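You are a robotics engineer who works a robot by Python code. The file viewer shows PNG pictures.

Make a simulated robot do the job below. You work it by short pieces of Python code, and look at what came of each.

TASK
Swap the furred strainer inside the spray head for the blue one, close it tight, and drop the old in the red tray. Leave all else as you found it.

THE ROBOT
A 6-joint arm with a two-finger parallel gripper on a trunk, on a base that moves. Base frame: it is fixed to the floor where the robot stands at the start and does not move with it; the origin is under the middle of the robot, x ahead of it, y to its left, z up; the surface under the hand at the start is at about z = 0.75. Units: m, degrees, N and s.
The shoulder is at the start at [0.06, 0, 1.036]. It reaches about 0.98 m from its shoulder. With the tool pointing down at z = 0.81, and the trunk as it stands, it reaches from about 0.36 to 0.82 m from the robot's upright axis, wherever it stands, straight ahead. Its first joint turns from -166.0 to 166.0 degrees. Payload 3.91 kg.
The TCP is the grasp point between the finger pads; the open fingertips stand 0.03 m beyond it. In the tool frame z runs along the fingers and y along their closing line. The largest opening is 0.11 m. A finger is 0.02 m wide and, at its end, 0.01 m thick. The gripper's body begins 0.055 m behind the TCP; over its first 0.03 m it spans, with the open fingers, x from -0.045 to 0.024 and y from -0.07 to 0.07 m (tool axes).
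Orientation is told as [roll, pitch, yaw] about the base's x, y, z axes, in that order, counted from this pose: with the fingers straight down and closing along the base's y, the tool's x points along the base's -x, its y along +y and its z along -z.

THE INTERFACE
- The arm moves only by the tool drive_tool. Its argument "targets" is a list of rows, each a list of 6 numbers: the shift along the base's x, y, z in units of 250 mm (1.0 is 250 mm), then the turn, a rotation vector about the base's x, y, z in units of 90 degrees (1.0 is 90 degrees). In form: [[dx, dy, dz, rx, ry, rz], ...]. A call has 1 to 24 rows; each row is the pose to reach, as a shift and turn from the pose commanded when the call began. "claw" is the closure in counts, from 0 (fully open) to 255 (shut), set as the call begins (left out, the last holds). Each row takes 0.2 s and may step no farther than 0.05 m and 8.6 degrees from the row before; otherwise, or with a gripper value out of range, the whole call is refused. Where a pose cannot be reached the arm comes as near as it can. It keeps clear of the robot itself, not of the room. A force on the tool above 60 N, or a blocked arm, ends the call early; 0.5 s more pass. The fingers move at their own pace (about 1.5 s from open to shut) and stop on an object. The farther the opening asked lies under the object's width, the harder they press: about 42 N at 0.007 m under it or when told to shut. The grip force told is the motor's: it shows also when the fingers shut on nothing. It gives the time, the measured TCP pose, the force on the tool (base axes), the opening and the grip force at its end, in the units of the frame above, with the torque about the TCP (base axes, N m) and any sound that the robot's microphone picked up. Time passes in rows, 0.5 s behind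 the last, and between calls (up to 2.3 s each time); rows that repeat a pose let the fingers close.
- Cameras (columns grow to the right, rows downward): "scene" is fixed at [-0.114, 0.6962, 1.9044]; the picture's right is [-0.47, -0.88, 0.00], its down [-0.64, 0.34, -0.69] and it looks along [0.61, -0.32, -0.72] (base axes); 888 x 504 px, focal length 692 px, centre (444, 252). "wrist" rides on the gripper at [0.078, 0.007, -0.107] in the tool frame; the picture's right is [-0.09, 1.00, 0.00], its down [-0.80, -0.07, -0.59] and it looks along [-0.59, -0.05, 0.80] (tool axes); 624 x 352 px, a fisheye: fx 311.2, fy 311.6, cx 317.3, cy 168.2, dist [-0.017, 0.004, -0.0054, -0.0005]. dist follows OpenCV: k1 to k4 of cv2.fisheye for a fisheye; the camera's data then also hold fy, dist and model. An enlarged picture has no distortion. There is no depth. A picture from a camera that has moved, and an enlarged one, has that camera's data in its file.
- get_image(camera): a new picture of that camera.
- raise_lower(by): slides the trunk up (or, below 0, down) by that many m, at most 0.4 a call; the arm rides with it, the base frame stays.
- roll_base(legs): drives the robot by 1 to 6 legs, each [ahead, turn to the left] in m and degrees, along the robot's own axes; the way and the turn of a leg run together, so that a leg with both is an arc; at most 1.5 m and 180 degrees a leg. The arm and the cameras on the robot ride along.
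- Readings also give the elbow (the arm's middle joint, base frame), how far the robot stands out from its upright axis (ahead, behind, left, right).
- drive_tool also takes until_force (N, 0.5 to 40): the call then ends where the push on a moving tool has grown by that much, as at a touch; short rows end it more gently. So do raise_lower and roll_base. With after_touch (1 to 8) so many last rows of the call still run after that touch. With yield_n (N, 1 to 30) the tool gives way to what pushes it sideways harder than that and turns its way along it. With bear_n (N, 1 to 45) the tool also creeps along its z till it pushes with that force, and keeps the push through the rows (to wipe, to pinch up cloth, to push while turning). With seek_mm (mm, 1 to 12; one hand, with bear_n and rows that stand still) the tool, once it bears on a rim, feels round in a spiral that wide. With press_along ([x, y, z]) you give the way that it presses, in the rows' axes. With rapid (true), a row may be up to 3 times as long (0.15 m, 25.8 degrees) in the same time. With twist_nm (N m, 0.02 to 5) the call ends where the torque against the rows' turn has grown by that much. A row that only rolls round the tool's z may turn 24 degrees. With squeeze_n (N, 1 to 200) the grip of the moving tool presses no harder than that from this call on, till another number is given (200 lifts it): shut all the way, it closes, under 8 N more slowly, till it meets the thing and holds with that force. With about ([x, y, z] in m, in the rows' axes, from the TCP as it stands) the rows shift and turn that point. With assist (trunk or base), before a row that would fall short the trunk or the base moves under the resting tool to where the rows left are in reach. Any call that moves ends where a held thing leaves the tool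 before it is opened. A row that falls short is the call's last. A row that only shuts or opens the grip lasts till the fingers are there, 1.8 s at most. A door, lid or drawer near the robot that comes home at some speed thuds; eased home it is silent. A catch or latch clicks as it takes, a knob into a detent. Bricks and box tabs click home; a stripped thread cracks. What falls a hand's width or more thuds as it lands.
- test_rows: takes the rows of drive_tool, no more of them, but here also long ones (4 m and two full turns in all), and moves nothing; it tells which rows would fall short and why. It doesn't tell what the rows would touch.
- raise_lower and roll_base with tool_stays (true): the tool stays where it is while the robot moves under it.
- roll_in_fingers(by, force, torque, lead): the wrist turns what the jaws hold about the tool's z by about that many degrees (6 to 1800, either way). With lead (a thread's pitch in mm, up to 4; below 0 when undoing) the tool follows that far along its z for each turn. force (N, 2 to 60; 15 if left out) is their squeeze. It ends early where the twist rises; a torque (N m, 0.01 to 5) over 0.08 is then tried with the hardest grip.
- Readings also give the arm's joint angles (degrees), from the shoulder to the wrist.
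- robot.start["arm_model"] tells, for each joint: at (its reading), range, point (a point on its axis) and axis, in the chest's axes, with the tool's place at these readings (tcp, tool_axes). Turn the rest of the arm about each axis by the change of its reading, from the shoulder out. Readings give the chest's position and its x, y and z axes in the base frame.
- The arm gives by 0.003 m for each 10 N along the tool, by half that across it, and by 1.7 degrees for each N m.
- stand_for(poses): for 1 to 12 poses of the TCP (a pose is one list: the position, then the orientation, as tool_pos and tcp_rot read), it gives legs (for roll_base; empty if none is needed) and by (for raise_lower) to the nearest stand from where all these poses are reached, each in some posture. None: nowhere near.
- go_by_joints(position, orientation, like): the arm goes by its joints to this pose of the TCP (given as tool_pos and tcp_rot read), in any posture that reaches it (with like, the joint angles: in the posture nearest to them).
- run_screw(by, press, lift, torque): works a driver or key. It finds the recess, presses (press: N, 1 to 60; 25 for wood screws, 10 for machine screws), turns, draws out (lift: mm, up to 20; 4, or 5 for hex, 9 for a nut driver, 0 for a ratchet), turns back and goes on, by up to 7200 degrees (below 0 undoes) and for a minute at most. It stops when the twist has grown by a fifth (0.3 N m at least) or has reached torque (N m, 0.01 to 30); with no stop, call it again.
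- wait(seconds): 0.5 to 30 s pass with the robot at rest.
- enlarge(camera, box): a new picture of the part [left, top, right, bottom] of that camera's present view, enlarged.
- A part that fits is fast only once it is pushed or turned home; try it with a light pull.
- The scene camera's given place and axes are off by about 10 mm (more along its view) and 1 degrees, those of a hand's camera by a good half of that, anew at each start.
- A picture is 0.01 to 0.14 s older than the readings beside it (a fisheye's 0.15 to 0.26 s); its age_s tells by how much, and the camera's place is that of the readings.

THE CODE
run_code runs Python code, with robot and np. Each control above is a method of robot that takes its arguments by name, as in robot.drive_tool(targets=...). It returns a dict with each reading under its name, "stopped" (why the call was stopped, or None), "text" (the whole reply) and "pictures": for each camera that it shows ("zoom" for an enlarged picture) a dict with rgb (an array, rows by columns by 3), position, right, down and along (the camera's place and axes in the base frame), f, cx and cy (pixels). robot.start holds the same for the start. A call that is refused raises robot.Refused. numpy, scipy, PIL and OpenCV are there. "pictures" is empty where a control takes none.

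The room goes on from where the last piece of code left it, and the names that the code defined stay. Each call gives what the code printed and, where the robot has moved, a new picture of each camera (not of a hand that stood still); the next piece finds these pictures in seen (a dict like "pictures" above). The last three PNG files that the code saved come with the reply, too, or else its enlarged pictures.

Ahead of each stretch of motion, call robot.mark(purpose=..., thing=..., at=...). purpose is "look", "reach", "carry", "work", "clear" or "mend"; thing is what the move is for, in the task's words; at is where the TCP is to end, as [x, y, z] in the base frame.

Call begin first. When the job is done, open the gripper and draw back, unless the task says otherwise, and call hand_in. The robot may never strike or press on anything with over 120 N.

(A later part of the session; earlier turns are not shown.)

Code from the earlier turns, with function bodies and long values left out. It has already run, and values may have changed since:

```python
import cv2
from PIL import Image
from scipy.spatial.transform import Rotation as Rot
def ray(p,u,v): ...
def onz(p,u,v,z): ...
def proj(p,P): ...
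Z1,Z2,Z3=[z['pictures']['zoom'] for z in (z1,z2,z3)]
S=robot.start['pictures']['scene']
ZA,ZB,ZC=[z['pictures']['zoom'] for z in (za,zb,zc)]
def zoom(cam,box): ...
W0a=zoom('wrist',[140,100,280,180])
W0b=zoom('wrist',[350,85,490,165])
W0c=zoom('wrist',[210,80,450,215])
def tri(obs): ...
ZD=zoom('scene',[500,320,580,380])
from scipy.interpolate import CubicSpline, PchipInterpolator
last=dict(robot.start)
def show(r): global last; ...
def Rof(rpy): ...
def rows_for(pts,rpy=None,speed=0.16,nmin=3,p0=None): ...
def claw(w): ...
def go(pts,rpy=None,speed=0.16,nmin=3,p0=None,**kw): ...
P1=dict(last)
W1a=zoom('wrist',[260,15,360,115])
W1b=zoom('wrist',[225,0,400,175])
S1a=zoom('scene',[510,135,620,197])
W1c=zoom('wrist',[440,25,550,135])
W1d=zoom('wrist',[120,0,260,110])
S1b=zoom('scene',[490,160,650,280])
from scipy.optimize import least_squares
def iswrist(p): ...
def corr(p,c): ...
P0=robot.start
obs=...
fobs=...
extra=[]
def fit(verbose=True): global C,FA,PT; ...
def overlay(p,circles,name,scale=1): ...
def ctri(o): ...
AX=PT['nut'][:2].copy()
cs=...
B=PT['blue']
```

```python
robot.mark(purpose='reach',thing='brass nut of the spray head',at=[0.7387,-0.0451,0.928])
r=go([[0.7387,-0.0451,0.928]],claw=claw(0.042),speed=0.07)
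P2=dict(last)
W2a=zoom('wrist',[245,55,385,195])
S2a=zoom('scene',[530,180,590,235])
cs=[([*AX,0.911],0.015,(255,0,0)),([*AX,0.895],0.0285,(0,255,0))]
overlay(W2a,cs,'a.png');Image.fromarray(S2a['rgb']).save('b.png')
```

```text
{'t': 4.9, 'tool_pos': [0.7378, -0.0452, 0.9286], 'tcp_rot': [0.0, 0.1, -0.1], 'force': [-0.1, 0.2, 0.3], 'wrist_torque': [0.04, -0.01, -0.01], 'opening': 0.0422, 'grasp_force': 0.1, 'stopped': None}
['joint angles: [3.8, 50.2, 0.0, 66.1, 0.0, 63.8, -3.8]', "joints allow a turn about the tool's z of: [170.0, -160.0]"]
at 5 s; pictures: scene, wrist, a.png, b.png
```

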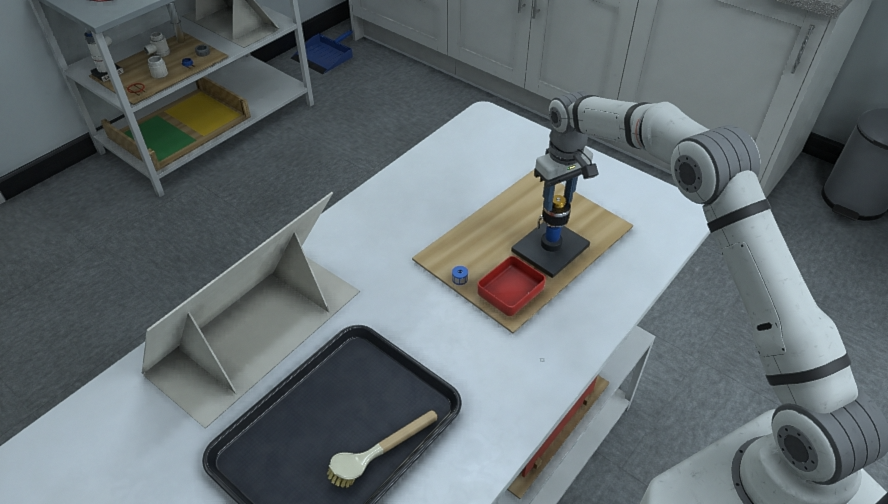

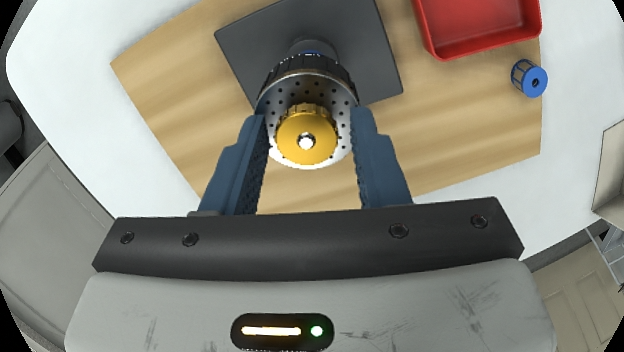

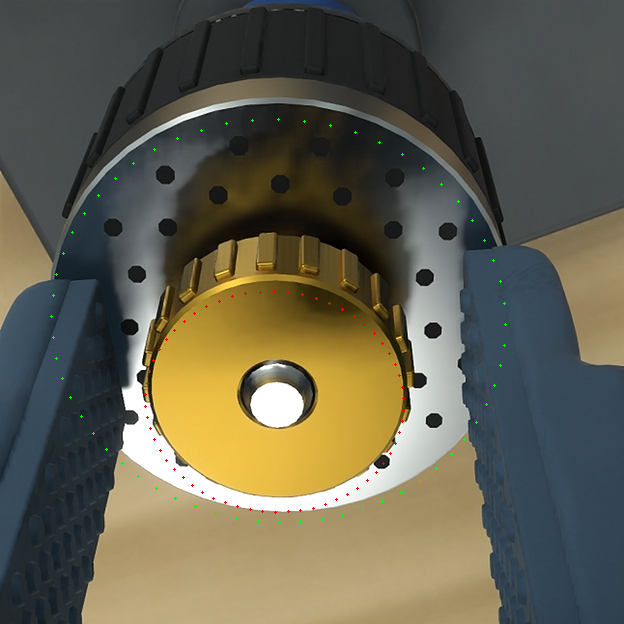

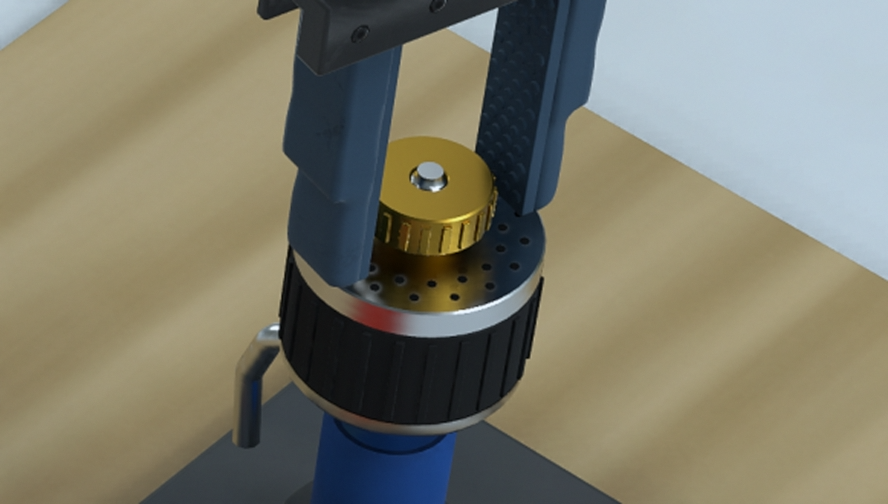

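```python
print(W2a['position']-np.array(P2['tool_pos']),W2a['right'],W2a['down'],W2a['along'])
poses={'0':P0,'1':P1,'2':P2}
for p in (W0a,W0b,W0c,ZC): p['pose']='0'
for p in (W1a,W1b,W1c,W1d,S1a): p['pose']='1'
for p in (W2a,S2a): p['pose']='2'
obs['stud'].append((W2a,277,405));obs['nut'].append((W2a,278,394))
fobs+=[(W2a,P2,-1,-1,98,279),(W2a,P2,1,-1,126,412),(W2a,P2,-1,1,465,248),(S2a,P2,-1,-1,522,216),(S2a,P2,-1,1,368,279)]
A0=np.array([[0.0875,0.9962,0],[0.801,-0.070,0.5944],[0.592,-0.052,-0.8042]]).T
U,_,Vt=np.linalg.svd(A0);A0=U@Vt
H0=np.array([-0.078,0.007,0.107])
def toolpose(k,E):
    P=poses[k];e=E.get(k,np.zeros(6))
    return np.array(P['tool_pos'])+e[:3],Rot.from_rotvec(e[3:])*Rof(P['tcp_rot'])
def cam(p,c=None,E=None):
    c=C if c is None else c;E=EE if E is None else E
    if not iswrist(p): return corr(p,c)
    t,R=toolpose(p['pose'],E)
    q=dict(p);q['position']=t+R.apply(H0+c[6:9])
    q['right'],q['down'],q['along']=(R.as_matrix()@A0@Rot.from_rotvec(c[9:12]).as_matrix()).T
    return q
def fit(verbose=True):
    global C,PT,FA,EE
    names=list(obs);ks=list(poses);o=15+6*len(ks)
    x0=np.r_[np.zeros(12),0.0105,0.03,0,np.zeros(6*len(ks)),np.concatenate([tri(obs[n])[0] for n in names])]
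    def res(x):
        c=x[:12];a,tz,dw=x[12:15];pt={n:x[o+3*i:o+3+3*i] for i,n in enumerate(names)}
        E={k:x[15+6*i:21+6*i] for i,k in enumerate(ks)}
        cc={}
        def cm(p):
            if id(p) not in cc: cc[id(p)]=cam(p,c,E)
            return cc[id(p)]
        r=list(c/np.array([.01,.01,.015,.017,.017,.017,.005,.005,.007,.01,.01,.01]))+[(a-0.01)/0.001,(tz-0.03)/0.0005,dw/0.0005]
        for k in ks: r+=list(E[k]/np.array([.0006]*3+[.0015]*3))
        for n in names:
            for p,u,v in obs[n]: r+=list((proj(cm(p),pt[n])-[u,v])/1.5)
        for p,P,sx,sy,u,v in fobs:
            t,R=toolpose(p['pose'],E)
            Q=t+R.apply([sx*a,sy*(P['opening']/2+dw),-tz])
            r+=list((proj(cm(p),Q)-[u,v])/2)
        r+=list((pt['stud'][:2]-pt['nut'][:2])/0.0002)+list(((pt['pNR'][:2]+pt['pFL'][:2])/2-pt['nut'][:2])/0.001)
        r+=[(pt['pNR'][2]-pt['pFL'][2])/0.0005,(pt['bNR'][2]-pt['bFL'][2])/0.0005,(pt['pNLb'][2]-pt['bFL'][2])/0.001,(pt['mark'][2]-pt['bNLb'][2])/0.001,(pt['mark'][2]-0.75)/0.005]
        for e in extra: r+=list(e(pt))
        return np.array(r)
    s=least_squares(res,x0,x_scale=0.001)
    sd=np.sqrt(np.diag(np.linalg.inv(s.jac.T@s.jac)))
    C=s.x[:12];FA=s.x[12:15];PT={n:s.x[o+3*i:o+3+3*i] for i,n in enumerate(names)};EE={k:s.x[15+6*i:21+6*i] for i,k in enumerate(ks)}
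    print('cost',s.cost,len(s.fun),'maxres',np.abs(s.fun).max(),'C',C,'FA',FA)
    for k in ks: print(k,EE[k],toolpose(k,EE)[0])
    for i,n in enumerate(names): print(n,PT[n],sd[o+3*i:o+3+3*i])
def intool(P,k):
    t,R=toolpose(k,EE);return R.inv().apply(np.array(P)-t)
def overlay(p,circles,name):
    q=cam(p);im=np.ascontiguousarray(p['rgb']).copy()
    for (c,r,col) in circles:
        for t in np.linspace(0,2*np.pi,60,endpoint=False):
            u=proj(q,np.array(c)+[r*np.cos(t),r*np.sin(t),0])
            cv2.circle(im,(int(round(u[0])),int(round(u[1]))),1,col,-1)
    Image.fromarray(im).save(name)
def ctri(o): return tri([(cam(p),u,v) for p,u,v in o])
fit()
print('nut in hand axes',intool(PT['nut'],'2'))
```

```text
[-0.0776  0.0069  0.1066] [0.0879 0.9962 0.0002] [ 0.8019 -0.0709  0.5933] [ 0.591  -0.0521 -0.805 ]
cost 13.470031518178454 126 maxres 1.7234946030064862 C [-0.0059 -0.003   0.0099  0.0019  0.0092  0.0113  0.0014  0.0043  0.0044
  0.0051 -0.0014 -0.003 ] FA [0.0097 0.03   0.0007]
0 [-0.0001 -0.0001 -0.     -0.0001 -0.0003 -0.0003] [0.4162 0.1052 1.0214]
1 [-0.0001 -0.0004  0.0001  0.      0.0004  0.0002] [ 0.7422 -0.0455  1.0083]
2 [ 0.0002  0.0005 -0.0001  0.     -0.      0.    ] [ 0.738  -0.0447  0.9285]
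stud [ 0.7386 -0.0455  0.9135] [0.0006 0.0004 0.0009]
nut [ 0.7386 -0.0455  0.9112] [0.0006 0.0005 0.0009]
blue [0.7588 0.1812 0.7847] [0.001  0.001  0.0012]
bFL [0.869  0.2439 0.7578] [0.0014 0.0013 0.0016]
bNR [ 0.708  -0.2641  0.7578] [0.001  0.0017 0.0017]
pNR [ 0.7019 -0.1293  0.7728] [0.0008 0.0009 0.0016]
pFL [0.7758 0.0384 0.7728] [0.001  0.0008 0.0015]
mark [0.5001 0.1402 0.7505] [0.0012 0.001  0.0023]
bNLb [0.582  0.157  0.7511] [0.0013 0.001  0.0024]
pNLb [0.6636 0.001  0.7578] [0.0014 0.0013 0.0019]
nut in hand axes [ 0.0006 -0.0009 -0.0173]
at 5 s; pictures: none, as the robot has not moved
```

```python
def step(d,n=2,hold=0,rv=(0,0,0),**kw):
    d=np.array(d,float);rv=np.array(rv,float)
    rows=[[float(x) for x in list(d*k/n/0.25)+list(rv*k/n/90)] for k in list(range(1,n+1))+[n]*hold]
    return show(robot.drive_tool(targets=rows,**kw))
robot.mark(purpose='reach',thing='brass nut of the spray head',at=[0.7385,-0.0458,0.928])
r=step([0.0006,-0.0009,-0.0005],n=2,hold=1,claw=255,squeeze_n=15)
robot.mark(purpose='work',thing='brass nut of the spray head: unscrew',at=[0.7385,-0.0458,0.93])
r=show(robot.roll_in_fingers(by=-360,force=20,torque=1.0,lead=-1.5))
print(r['text'])
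S3a=zoom('scene',[530,180,590,235]);W3a=zoom('wrist',[245,55,385,195])
```

```text
{'t': 6.7, 'tool_pos': [0.7395, -0.0463, 0.9287], 'tcp_rot': [0.0, 0.1, 0.1], 'force': [-5.2, 1.1, -0.1], 'wrist_torque': [0.0, 0.1, 0.01], 'opening': 0.0289, 'grasp_force': 12.8, 'stopped': None}
['joint angles: [3.9, 50.6, 0.0, 65.4, 0.0, 64.2, -4.0]', "joints allow a turn about the tool's z of: [170.0, -160.0]"]
{'t': 26.4, 'tool_pos': [0.7394, -0.0455, 0.9322], 'tcp_rot': [0.0, 0.0, 0.1], 'force': [0.3, -0.2, 0.4], 'wrist_torque': [0.0, 0.02, 0.01], 'opening': 0.0446, 'grasp_force': 0.0, 'stopped': None}
['mean force: [0.54, -0.61, -1.71]', 'joint angles: [3.8, 50.1, 0.0, 65.8, 0.0, 64.2, -3.9]', 'fingers rolled: -360.0', 'strokes: 4']
t: 26.4
tool_pos: [0.7394, -0.0455, 0.9322]
tcp_rot: [0.0, 0.0, 0.1]
force: [0.3, -0.2, 0.4]
mean force: [0.54, -0.61, -1.71]
wrist_torque: [0.0, 0.02, 0.01]
opening: 0.0446
grasp_force: 0.0
joint angles: [3.8, 50.1, 0.0, 65.8, 0.0, 64.2, -3.9]
elbow: [0.3897, -0.0242, 1.265]
trunk travel left (down, up): [-0.461, 0.149]
robot x, y, heading: [0.0004, 0.0011, -0.2]
stands out: [0.784, 0.26, 0.263, 0.263]
chest position: [0.0008, -0.0004, 1.0366]
chest axes: [[1.0, 0.0, -0.0003], [0.0, 1.0, 0.0], [0.0003, 0.0, 1.0]]
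fingers rolled: -360.0
strokes: 4
at 26 s; pictures: scene, wrist, 029_zoom.png, 030_zoom.png
```

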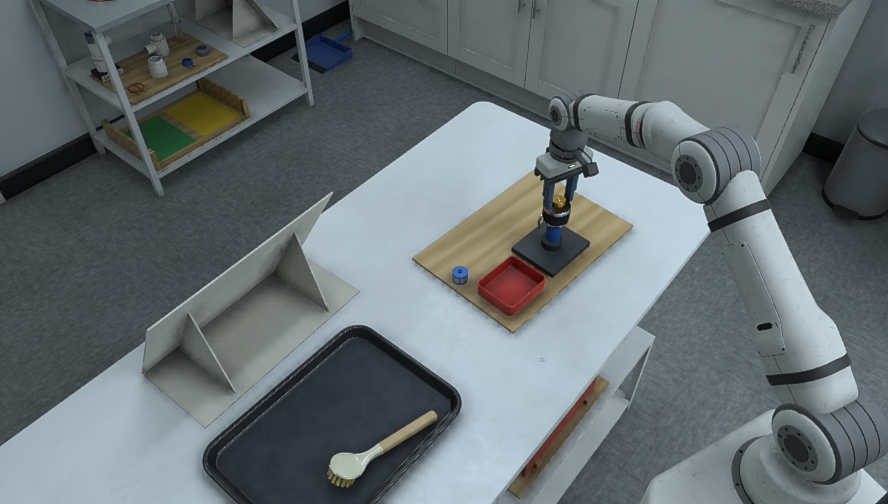

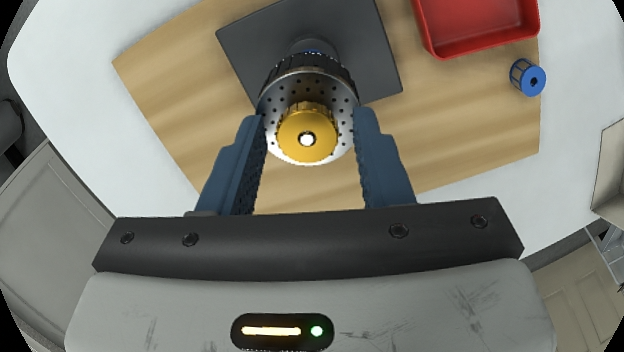

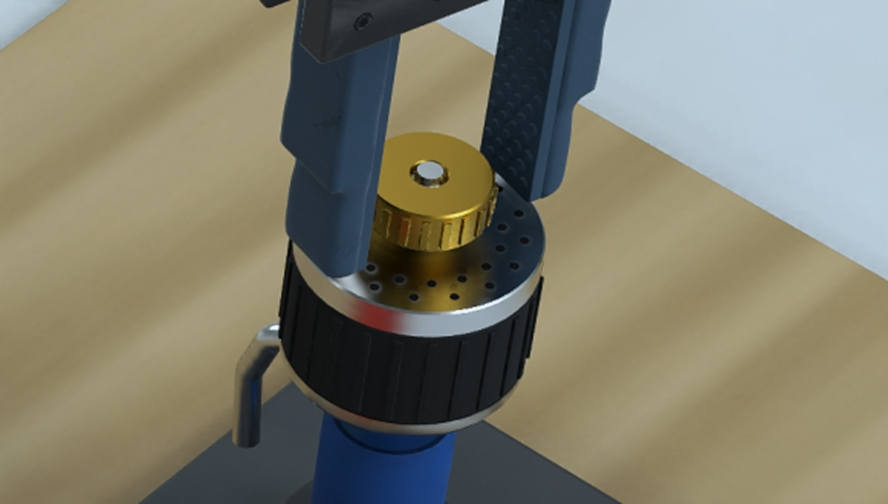

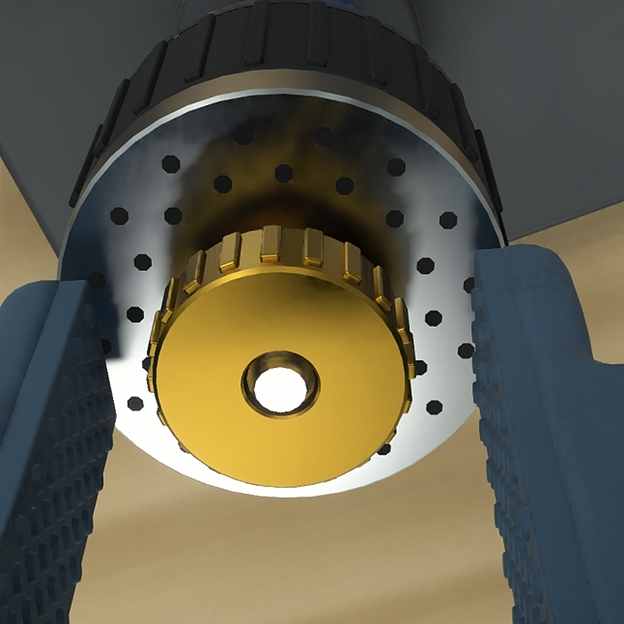

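```python
P3=dict(last);poses['3']=P3;S3a['pose']='3';W3a['pose']='3'
def yellow_top(p,cols):
    im=p['rgb'].astype(float);out=[]
    for c in cols:
        b=im[115:160,c,2];hi=b[:8].mean();lo=b[-12:-4].mean()
        out.append(115+((b[:35]-lo)/(hi-lo)).clip(0,1).sum())
    return np.mean(out)
a,b=yellow_top(S2a,range(420,440)),yellow_top(S3a,range(420,440))
k=(proj(cam(S2a),PT['nut'])-proj(cam(S2a),PT['nut']+[0,0,0.001]))
print(a,b,k,(a-b)/k[1])
obs['stud'].append((W3a,280.5,389));obs['nut3']=[(W3a,281,384),(S3a,429,173)]
fobs+=[(W3a,P3,-1,-1,87,280),(W3a,P3,1,-1,116,413),(W3a,P3,-1,1,475,248),(S3a,P3,-1,-1,531,200),(S3a,P3,-1,1,366,269)]
fit();print(intool(PT['nut3'],'3'))
```

```text
137.0549679198479 132.63659156408295 [-0.5111  3.2139] 1.3747547613574116
cost 18.29745992919088 148 maxres 1.6531872291252983 C [-0.0054 -0.0021  0.0092  0.0028  0.0087  0.0118  0.0011  0.0044  0.0045
  0.0038 -0.0015 -0.0029] FA [0.0097 0.03   0.0008]
0 [-0.0001 -0.0001 -0.     -0.0001 -0.0002 -0.0003] [0.4162 0.1052 1.0214]
1 [ 0.0003 -0.0006  0.0002  0.      0.0003  0.0002] [ 0.7426 -0.0457  1.0084]
2 [ 0.0006  0.0004  0.      0.     -0.0001  0.    ] [ 0.7384 -0.0448  0.9286]
3 [-0.0008  0.0003 -0.0002 -0.0002  0.0001  0.0001] [ 0.7386 -0.0452  0.932 ]
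stud [ 0.7391 -0.0457  0.9136] [0.0005 0.0004 0.0008]
nut [ 0.7391 -0.0457  0.9112] [0.0005 0.0004 0.0008]
blue [0.7595 0.1812 0.7847] [0.0009 0.0009 0.0012]
bFL [0.8698 0.2439 0.7579] [0.0013 0.0012 0.0016]
bNR [ 0.7087 -0.2644  0.7579] [0.0009 0.0016 0.0016]
pNR [ 0.7025 -0.1296  0.7727] [0.0008 0.0008 0.0015]
pFL [0.7765 0.0383 0.7727] [0.0009 0.0007 0.0015]
mark [0.5005 0.1403 0.7504] [0.0011 0.001  0.0023]
bNLb [0.5825 0.157  0.7511] [0.0013 0.001  0.0023]
pNLb [0.6641 0.0009 0.7579] [0.0014 0.0013 0.0018]
nut3 [ 0.7391 -0.0458  0.9126] [0.0006 0.0004 0.001 ]
[ 0.0005 -0.0005 -0.0194]
at 26 s; pictures: none, as the robot has not moved
```

```python
robot.mark(purpose='work',thing='brass nut of the spray head: unscrew',at=[0.739,-0.0457,0.937])
r=step([0.0,-0.0002,-0.0018],n=2,hold=1,claw=255,squeeze_n=15)
r=show(robot.roll_in_fingers(by=-1800,force=20,torque=1.0,lead=-1.4))
S4a=zoom('scene',[530,180,590,235]);W4a=zoom('wrist',[245,55,385,195])
```

```text
{'t': 28.3, 'tool_pos': [0.7391, -0.0462, 0.9299], 'tcp_rot': [0.0, 0.1, 0.1], 'force': [0.6, 2.0, 1.5], 'wrist_torque': [0.0, -0.01, 0.03], 'opening': 0.0286, 'grasp_force': 12.5, 'stopped': None}
['joint angles: [3.9, 50.3, 0.0, 65.7, 0.1, 64.2, -4.1]', "joints allow a turn about the tool's z of: [170.0, -160.0]"]
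{'t': 90.3, 'tool_pos': [0.7382, -0.0458, 0.9404], 'tcp_rot': [-0.3, 1.0, 140.7], 'force': [0.6, -0.4, -1.0], 'wrist_torque': [-0.02, -0.07, -0.01], 'opening': 0.0286, 'grasp_force': 20.1, 'stopped': 'it has come off its thread and is still held'}
['joint angles: [3.7, 48.9, 0.0, 66.8, -0.4, 63.4, -144.3]', 'fingers rolled: -1400.0', 'strokes: 9', 'stopped: it has come off its thread and is still held']
at 90 s; pictures: scene, wrist, 034_zoom.png, 035_zoom.png
```

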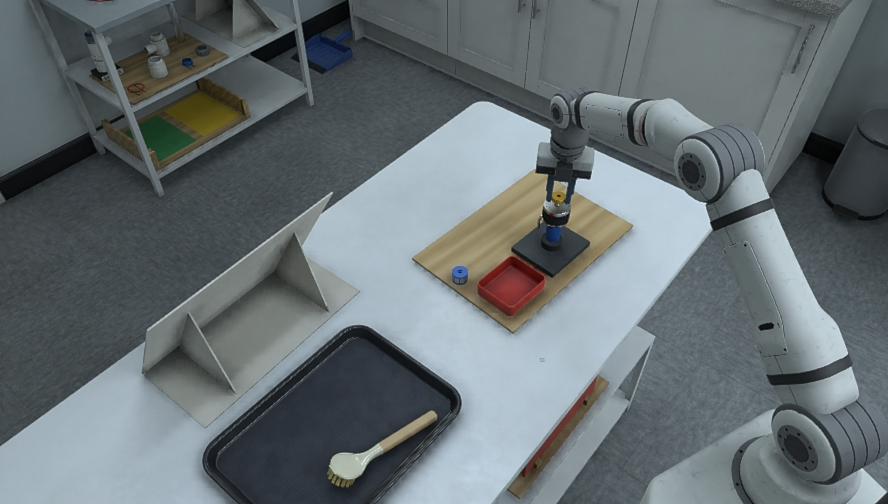

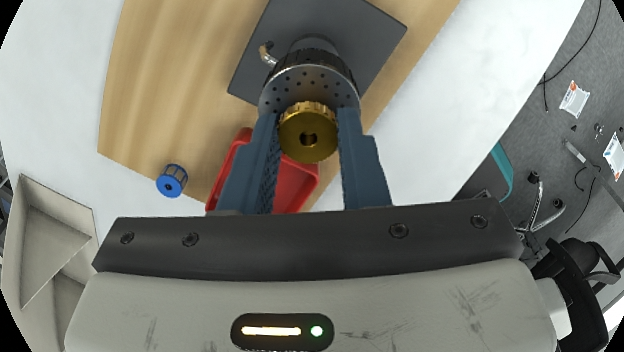

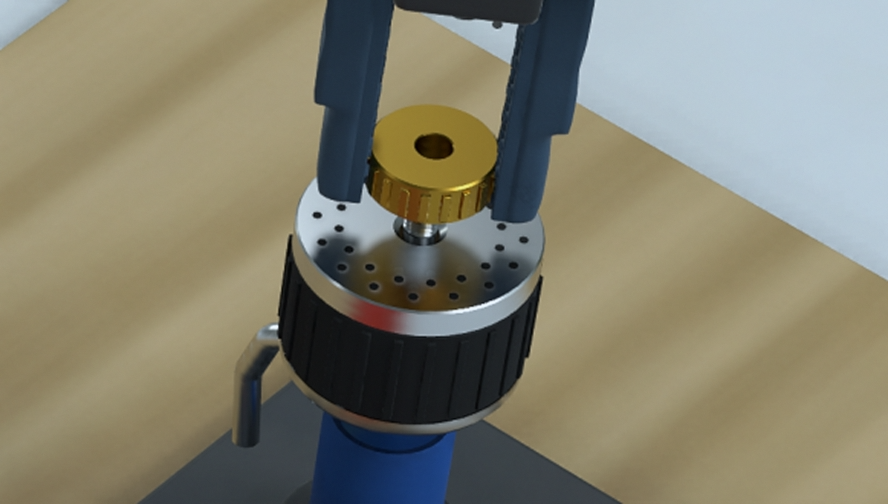

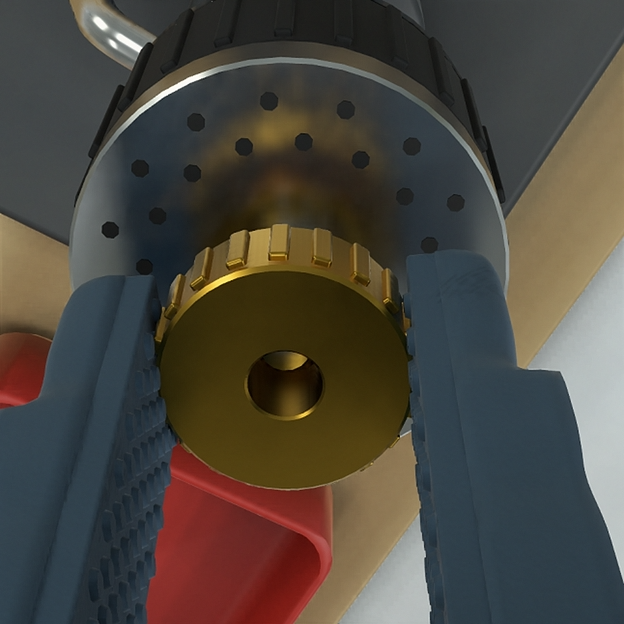

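```python
P4=dict(last);poses['4']=P4;S4a['pose']='4';W4a['pose']='4'
def rows_for(pts,rpy=None,speed=0.16,nmin=3,p0=None):
    p0=np.array(last['tool_pos']) if p0 is None else np.array(p0)
    P=np.vstack([p0]+[np.array(p,float) for p in pts])
    s=np.r_[0,np.cumsum(np.maximum(np.linalg.norm(np.diff(P,axis=0),axis=1),1e-6))]
    f=PchipInterpolator(s,P,axis=0)
    rv=np.zeros(3) if rpy is None else (Rof(rpy)*Rof(last['tcp_rot']).inv()).as_rotvec(degrees=True)
    n=int(min(24,max(nmin,np.ceil(s[-1]/speed/0.2),np.ceil(np.linalg.norm(rv)/6.3))))
    t=np.arange(1,n+1)/n;a=0.25
    e=np.where(t<a,t*t/(2*a),np.where(t>1-a,1-a-(1-t)**2/(2*a),t-a/2))/(1-a)
    return [list((f(k*s[-1])-p0)/0.25)+list(rv*k/90) for k in e]
NUTP=np.array([0.772,0.102])
print([onz(cam(Z2),u,v,0.788) for u,v in [(417,243),(573,118),(727,213),(570,353)]])
robot.mark(purpose='carry',thing='brass nut: set aside on the board',at=[*NUTP,0.794])
r=step([0,0,0.018],n=3,until_force=10)
if not r['stopped']:
    p=np.array(last['tool_pos'])
    r=go([[p[0]+0.004,p[1]+0.015,0.968],[0.765,0.07,0.945],[*NUTP,0.87],[*NUTP,0.803]],rpy=[0,0,0])
    S5a=zoom('scene',[465,222,525,272]);W5a=zoom('wrist',[245,55,385,195])
```

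```text
[array([0.7099, 0.1657, 0.788 ]), array([0.742 , 0.0589, 0.788 ]), array([0.6554, 0.0292, 0.788 ]), array([0.6201, 0.1392, 0.788 ])]
{'t': 91.3, 'tool_pos': [0.7382, -0.0448, 0.959], 'tcp_rot': [-0.3, 1.1, 140.7], 'force': [-0.4, -0.7, -1.3], 'wrist_torque': [0.01, 0.02, 0.03], 'opening': 0.0286, 'grasp_force': 17.3, 'stopped': None}
['joint angles: [3.7, 47.9, 0.0, 65.4, -0.4, 65.7, -144.3]', "joints allow a turn about the tool's z of: [310.0, -20.0]"]
{'t': 96.3, 'tool_pos': [0.7735, 0.1018, 0.8021], 'tcp_rot': [-0.1, -0.1, 0.2], 'force': [-0.8, 0.1, -0.2], 'wrist_torque': [0.0, -0.03, 0.02], 'opening': 0.0286, 'grasp_force': 17.4, 'stopped': None}
['joint angles: [-8.1, 66.2, 0.0, 54.4, -0.2, 59.2, 8.0]', "joints allow a turn about the tool's z of: [160.0, -180.0]"]
at 96 s; pictures: scene, wrist, 039_zoom.png, 040_zoom.png
```

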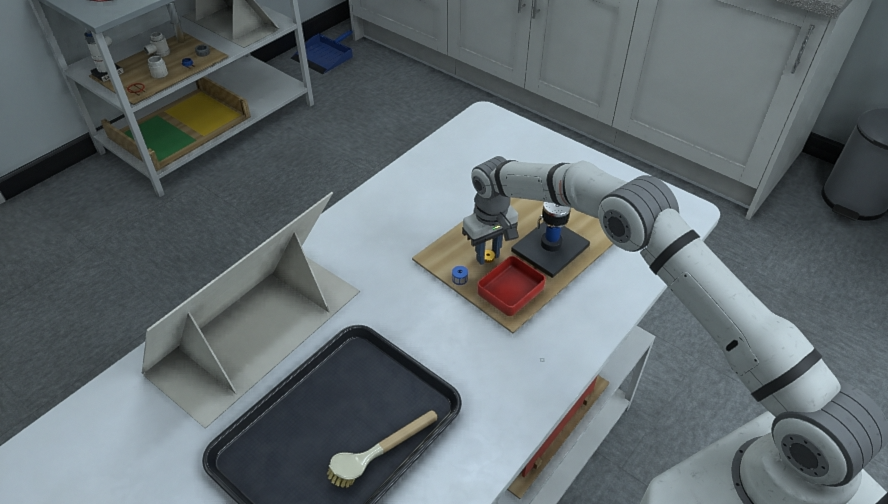

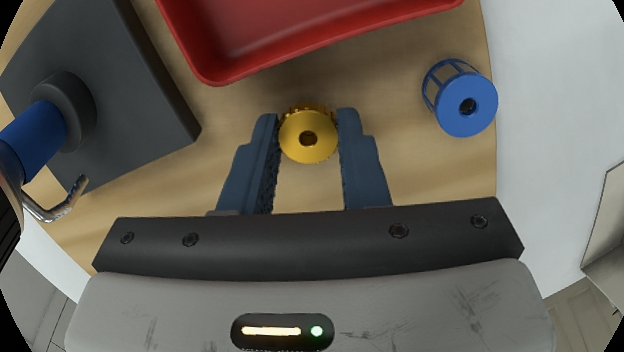

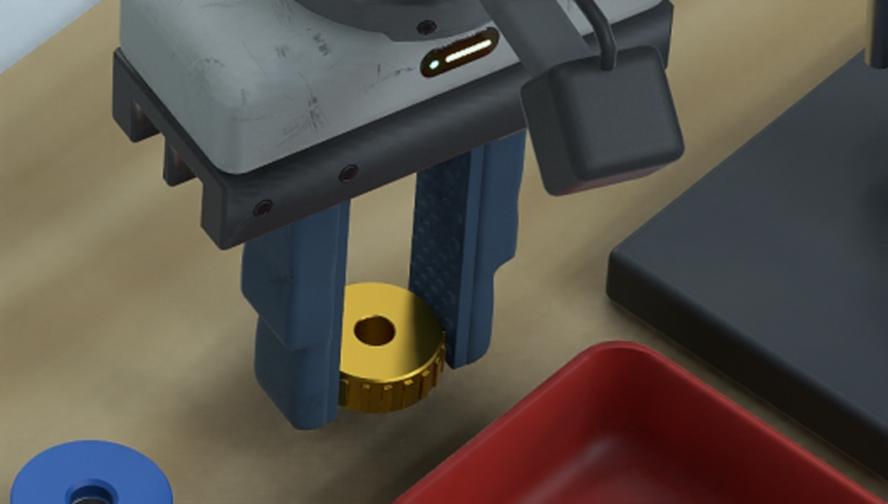

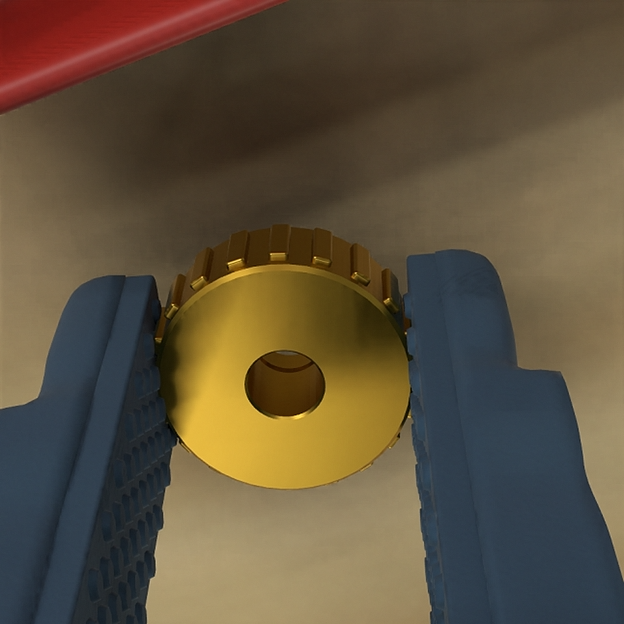

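```python
P5=dict(last);poses['5']=P5
W5b=zoom('wrist',[405,45,515,155])
for p in (S5a,W5a,W5b): p['pose']='5'
r=step([0,0,-0.014],n=9,until_force=3)
```

```text
{'t': 98.3, 'tool_pos': [0.7745, 0.1017, 0.793], 'tcp_rot': [-0.1, -0.1, 0.3], 'force': [-0.5, 0.4, 1.7], 'wrist_torque': [0.03, 0.02, -0.01], 'opening': 0.0286, 'grasp_force': 17.0, 'stopped': "stopped in row 8: the force on the tool changed by as much as was asked; the commanded pose now lies on the row's line, as far along as the tool got"}
['joint angles: [-8.2, 67.1, 0.0, 53.9, -0.2, 58.9, 8.0]', "joints allow a turn about the tool's z of: [160.0, -180.0]", "stopped in row 8: the force on the tool changed by as much as was asked; the commanded pose now lies on the row's line, as far along as the tool got"]
at 98 s; pictures: scene, wrist, 042_zoom.png
```

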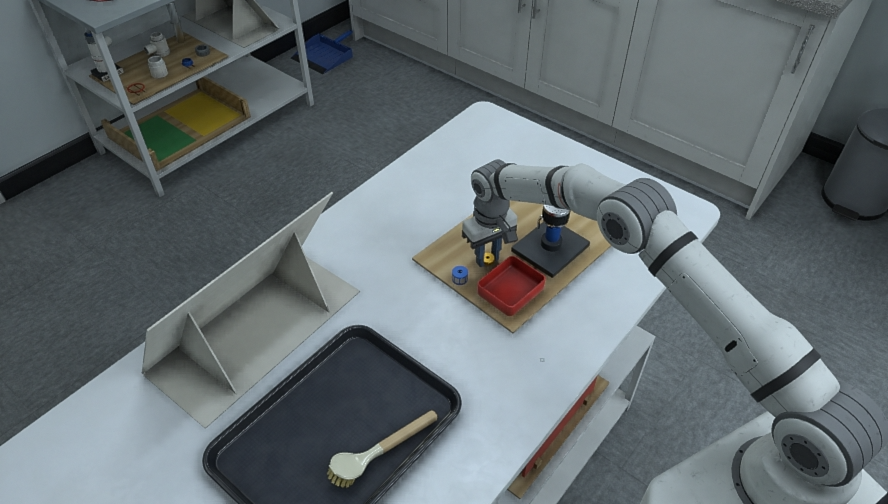

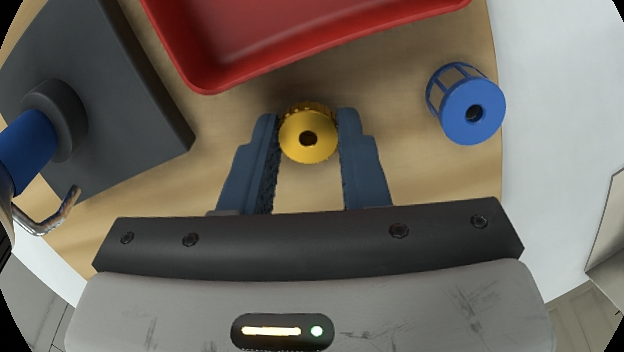

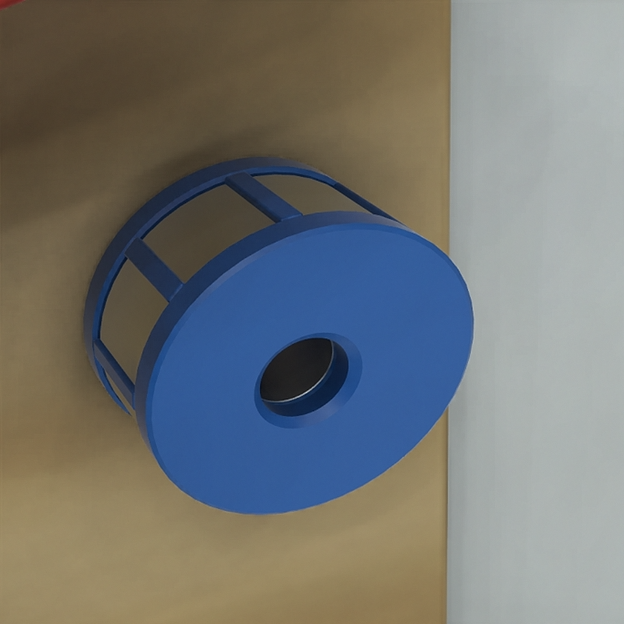

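```python
P6=dict(last)
robot.mark(purpose='clear',thing='brass nut',at=[0.774,0.102,0.83])
r=show(robot.drive_tool(targets=[[0,0,0,0,0,0],[0,0,0.004/.25,0,0,0],[0,0,0.016/.25,0,0,0],[0,0,0.035/.25,0,0,0]],claw=claw(0.044)))
AX=PT['stud'][:2].copy()
robot.mark(purpose='reach',thing='perforated cap of the spray head',at=[*AX,0.897])
r=go([[0.770,0.095,0.90],[0.755,0.04,0.962],[AX[0]+0.002,AX[1]+0.012,0.968],[*AX,0.945]],rpy=[0,0,0],claw=claw(0.076))
P7=dict(last);poses['7']=P7
S7a=zoom('scene',[530,180,590,235]);W7a=zoom('wrist',[235,35,395,195]);S7b=zoom('scene',[465,235,515,280])
for p in (S7a,W7a): p['pose']='7'
```

```text
{'t': 99.8, 'tool_pos': [0.7721, 0.1028, 0.829], 'tcp_rot': [-0.1, -0.1, 0.3], 'force': [-0.1, -0.1, 0.6], 'wrist_torque': [0.0, 0.04, 0.03], 'opening': 0.0437, 'grasp_force': 0.1, 'stopped': None}
['joint angles: [-8.3, 63.9, 0.0, 54.8, -0.2, 61.1, 8.1]', "joints allow a turn about the tool's z of: [160.0, -180.0]"]
{'t': 102.0, 'tool_pos': [0.7382, -0.0458, 0.9439], 'tcp_rot': [0.0, -0.2, -0.3], 'force': [0.7, 0.0, 0.2], 'wrist_torque': [-0.02, -0.02, 0.02], 'opening': 0.0755, 'grasp_force': 0.1, 'stopped': None}
['joint angles: [3.9, 49.1, 0.0, 65.6, 0.0, 65.1, -3.8]', "joints allow a turn about the tool's z of: [170.0, -160.0]"]
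at 102 s; pictures: scene, wrist, 047_zoom.png, 048_zoom.png, 049_zoom.png
```

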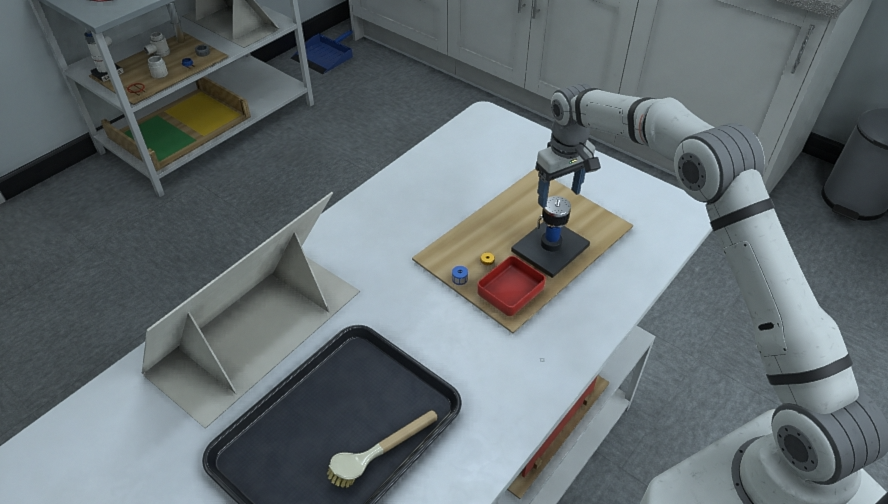

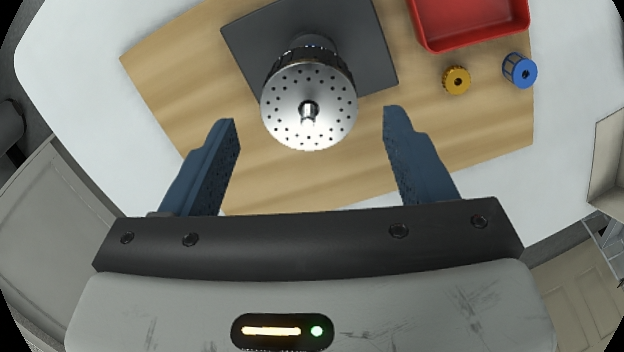

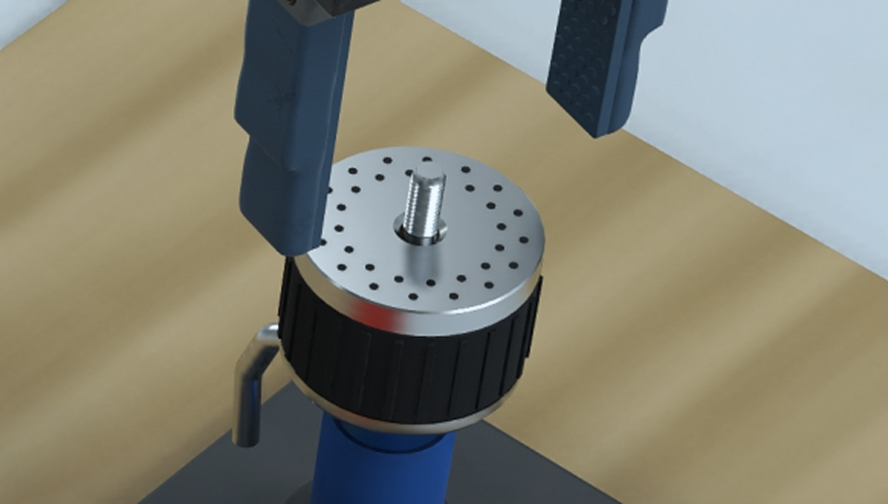

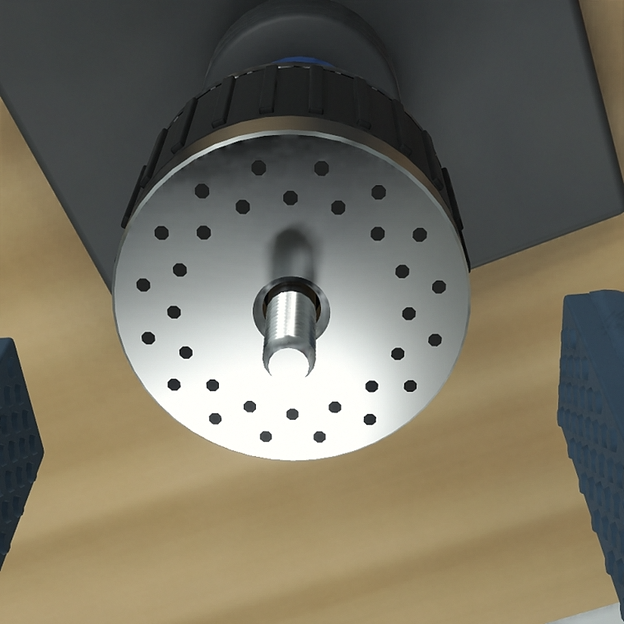

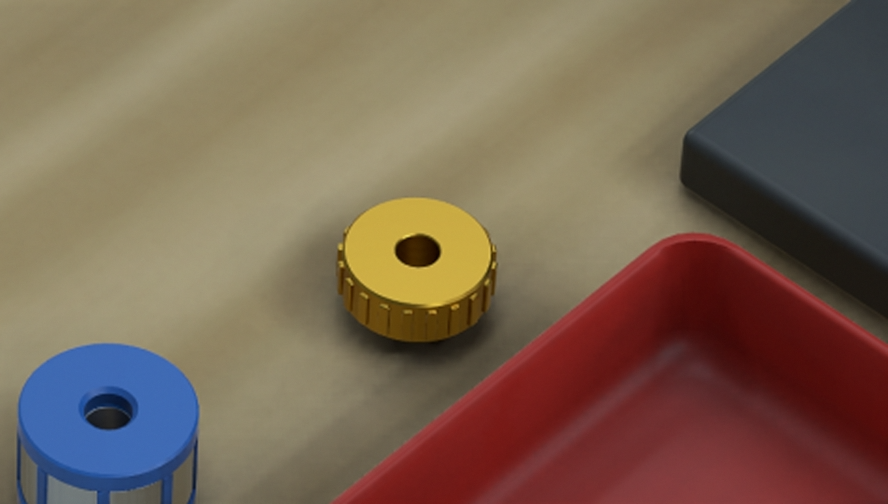

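```python
obs['stud']+=[(W7a,288.5,367),(S7a,430.5,168.5)];obs['caphole']=[(W7a,291,312),(S7a,420,227)]
obs['blue'].append((W5b,308,380))
fobs+=[(W7a,P7,-1,-1,12,338),(W7a,P7,1,-1,45,453),(W7a,P7,-1,1,564,294),(W7a,P7,1,1,557,414),(S7a,P7,-1,-1,595,139),(S7a,P7,1,-1,546,91),(S7a,P7,-1,1,321,247)]
obs['pFL'].append((W7a,624,212))
fit();d=intool(PT['caphole'],'7');print(d,intool(PT['stud'],'7'))
if np.linalg.norm(d[:2])<0.003:
    r=go([[P7['tool_pos'][0]+d[0],P7['tool_pos'][1]+d[1],0.897]],rpy=[0,0,0],speed=0.06)
    P8=dict(last);poses['8']=P8
    S8a=zoom('scene',[525,180,595,240]);W8a=zoom('wrist',[225,50,395,220])
    for p in (S8a,W8a): p['pose']='8'
```

```text
cost 49.172954184513024 192 maxres 2.4703905793784693 C [-0.0037 -0.0031  0.0086  0.0022  0.0073  0.0129  0.001   0.0039  0.0045
  0.0031  0.0018 -0.0014] FA [0.0097 0.03   0.0008]
0 [-0.0002 -0.0001 -0.0001 -0.0002  0.0001 -0.0004] [0.4161 0.1052 1.0213]
1 [ 0.0002 -0.0007 -0.0002 -0.0015  0.0005 -0.0003] [ 0.7425 -0.0458  1.008 ]
2 [ 0.0005  0.0004 -0.0002  0.0001 -0.0001  0.    ] [ 0.7383 -0.0448  0.9284]
3 [-0.0009  0.0004 -0.0005 -0.0001  0.0001  0.    ] [ 0.7385 -0.0451  0.9317]
4 [-0. -0.  0. -0.  0.  0.] [ 0.7382 -0.0458  0.9404]
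5 [-0.0003 -0.0003 -0.0003 -0.0002  0.      0.0002] [0.7732 0.1015 0.8018]
7 [ 0.0006  0.0004  0.0013  0.0023 -0.0005  0.0002] [ 0.7388 -0.0454  0.9452]
stud [ 0.7391 -0.0458  0.9132] [0.0004 0.0003 0.0007]
nut [ 0.7391 -0.0457  0.9108] [0.0004 0.0003 0.0008]
blue [0.7596 0.1816 0.7847] [0.0006 0.0007 0.0011]
bFL [0.8701 0.2444 0.7579] [0.0011 0.001  0.0015]
bNR [ 0.7086 -0.2636  0.7578] [0.0008 0.0015 0.0015]
pNR [ 0.7028 -0.1296  0.7713] [0.0006 0.0007 0.0014]
pFL [0.777  0.0376 0.7712] [0.0007 0.0006 0.0014]
mark [0.5002 0.1411 0.751 ] [0.001  0.0009 0.0022]
bNLb [0.5821 0.1578 0.7517] [0.0012 0.0009 0.0023]
pNLb [0.6639 0.0017 0.758 ] [0.0013 0.0011 0.0018]
nut3 [ 0.7392 -0.0457  0.9122] [0.0006 0.0004 0.001 ]
caphole [ 0.7386 -0.0456  0.8954] [0.0006 0.0004 0.001 ]
[-0.0004 -0.0003 -0.0498] [ 0.0001 -0.0004 -0.032 ]
{'t': 103.3, 'tool_pos': [0.7407, -0.0452, 0.897], 'tcp_rot': [0.2, 0.2, 0.3], 'force': [-0.2, -1.1, -0.7], 'wrist_torque': [-0.03, -0.04, 0.0], 'opening': 0.0755, 'grasp_force': 0.1, 'stopped': None}
['joint angles: [4.0, 52.5, 0.0, 66.6, 0.2, 61.2, -4.4]', "joints allow a turn about the tool's z of: [170.0, -160.0]"]
at 103 s; pictures: scene, wrist, 052_zoom.png, 053_zoom.png
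```

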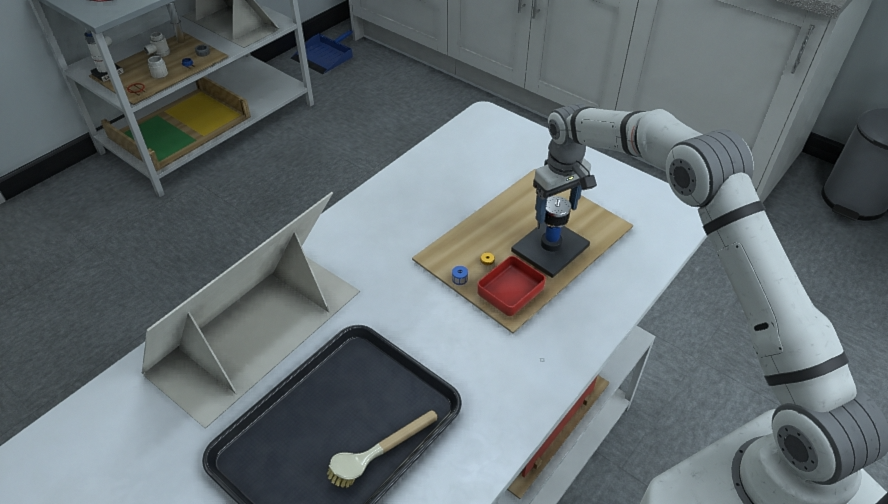

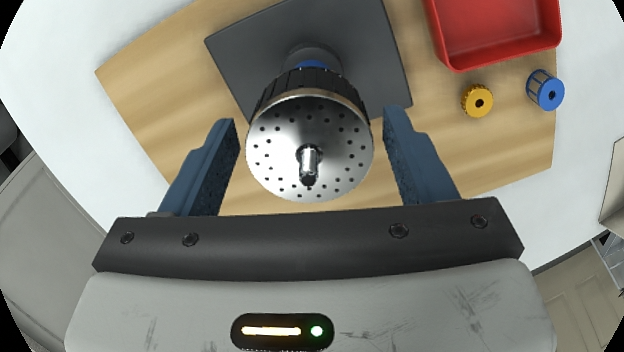

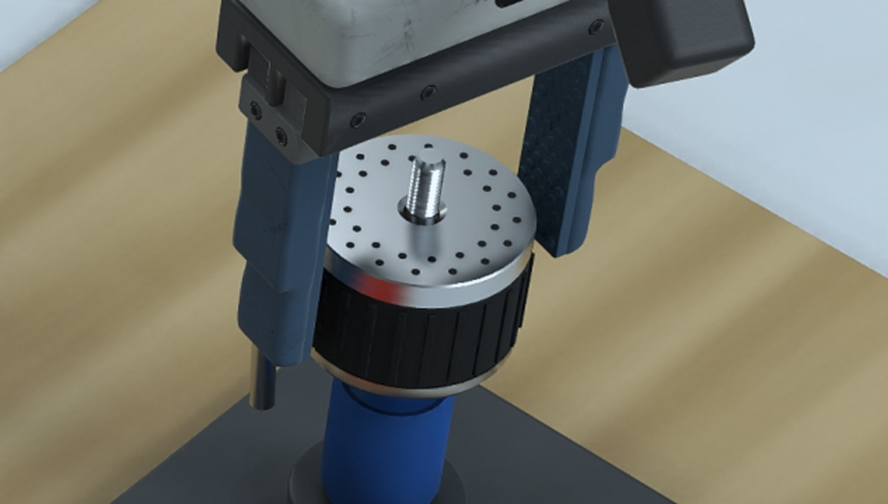

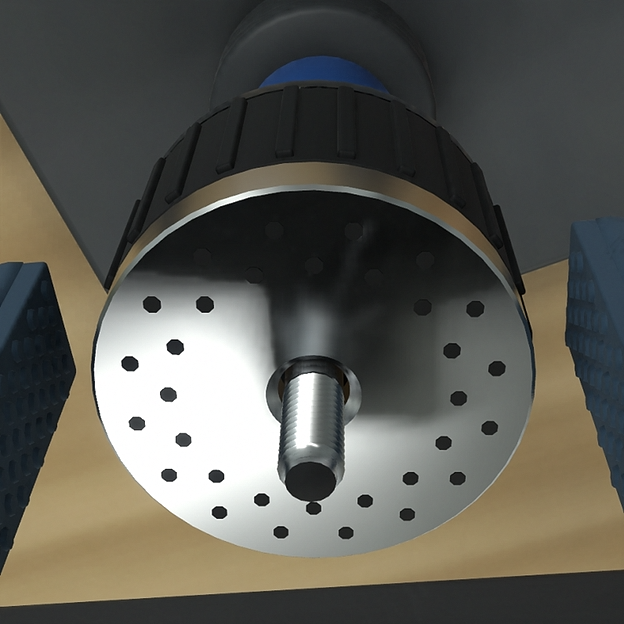

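```python
obs['pFL'].pop()
obs['stud']+=[(W8a,311,481)];obs['caphole']+=[(W8a,314,395)]
fobs+=[(W8a,P8,-1,-1,46,262),(W8a,P8,1,-1,77,371),(W8a,P8,-1,1,571,221),(W8a,P8,1,1,565,337),(S8a,P8,-1,-1,555,258),(S8a,P8,-1,1,308,359)]
fit();d=intool(PT['caphole'],'8');print(d,intool(PT['stud'],'8'))
assert np.linalg.norm(d[:2])<0.003
robot.mark(purpose='reach',thing='perforated cap of the spray head',at=[*AX,0.897])
r=step([d[0],d[1],0],n=2,hold=3,claw=255,squeeze_n=20)
P9=dict(last);poses['9']=P9
W9a=zoom('wrist',[225,50,395,220]);W9a['pose']='9'
if last['grasp_force']>10 and 0.052<last['opening']<0.064:
    robot.mark(purpose='work',thing='perforated cap of the spray head: lift off the stud',at=[*AX,0.966])
    r=step([0,0,0.069],n=12,until_force=10)
    P10=dict(last);poses['10']=P10
    S10a=zoom('scene',[520,160,600,240]);W10a=zoom('wrist',[225,50,395,220])
    for p in (S10a,W10a): p['pose']='10'
```

```text
cost 45.65309262676567 212 maxres 2.551949980622453 C [-0.0025 -0.0019  0.0102  0.003   0.0066  0.0125  0.001   0.0041  0.0043
  0.0026  0.0006 -0.0021] FA [0.0097 0.03   0.0008]
0 [-0.0001 -0.     -0.0001 -0.0001 -0.0001 -0.0002] [0.4162 0.1053 1.0213]
1 [ 0.0001 -0.0004 -0.0001 -0.0001  0.0007  0.0001] [ 0.7424 -0.0455  1.0081]
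2 [ 0.0005  0.0007 -0.0002  0.0001 -0.0001  0.    ] [ 0.7383 -0.0445  0.9284]
3 [-0.0009  0.0006 -0.0004 -0.0001  0.0001  0.0001] [ 0.7385 -0.0449  0.9318]
4 [ 0.  0. -0. -0.  0.  0.] [ 0.7382 -0.0458  0.9404]
5 [-0.0003 -0.0001 -0.0002 -0.0001  0.      0.0002] [0.7732 0.1017 0.8019]
7 [ 0.0009  0.0005  0.001   0.0005 -0.0005 -0.0003] [ 0.7391 -0.0453  0.9449]
8 [-0.0002 -0.0012  0.      0.      0.     -0.0001] [ 0.7405 -0.0464  0.897 ]
stud [ 0.739  -0.0454  0.9133] [0.0004 0.0003 0.0007]
nut [ 0.739  -0.0454  0.911 ] [0.0004 0.0003 0.0007]
blue [0.7594 0.1816 0.785 ] [0.0006 0.0007 0.001 ]
bFL [0.8697 0.2444 0.7583] [0.0011 0.001  0.0014]
bNR [ 0.7087 -0.263   0.7583] [0.0008 0.0014 0.0014]
pNR [ 0.7026 -0.1289  0.7727] [0.0006 0.0007 0.0014]
pFL [0.7765 0.0388 0.7728] [0.0007 0.0006 0.0014]
mark [0.5005 0.1409 0.751 ] [0.001  0.0009 0.0022]
bNLb [0.5824 0.1576 0.7517] [0.0012 0.0009 0.0022]
pNLb [0.664  0.0018 0.7583] [0.0013 0.0011 0.0017]
nut3 [ 0.7392 -0.0455  0.9123] [0.0006 0.0004 0.001 ]
caphole [ 0.7388 -0.0454  0.8955] [0.0005 0.0003 0.0009]
[-0.0017  0.001  -0.0015] [-0.0016  0.0011  0.0163]
{'t': 105.9, 'tool_pos': [0.7371, -0.0451, 0.8979], 'tcp_rot': [0.2, 0.3, 0.3], 'force': [2.2, -1.0, -0.3], 'wrist_torque': [0.01, -0.03, 0.03], 'opening': 0.0572, 'grasp_force': 20.9, 'stopped': None}
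['mean force: [1.79, -0.66, 0.32]', 'joint angles: [3.9, 52.3, 0.0, 67.1, 0.2, 61.0, -4.3]', "joints allow a turn about the tool's z of: [170.0, -160.0]"]
{'t': 109.1, 'tool_pos': [0.7383, -0.0461, 0.9662], 'tcp_rot': [0.2, 0.3, 0.3], 'force': [0.2, -0.5, -0.9], 'wrist_torque': [0.01, -0.02, 0.02], 'opening': 0.0572, 'grasp_force': 20.5, 'stopped': None}
['joint angles: [4.0, 48.1, 0.0, 63.8, 0.2, 68.5, -4.4]', "joints allow a turn about the tool's z of: [170.0, -160.0]"]
at 109 s; pictures: scene, wrist, 056_zoom.png, 058_zoom.png, 059_zoom.png
```

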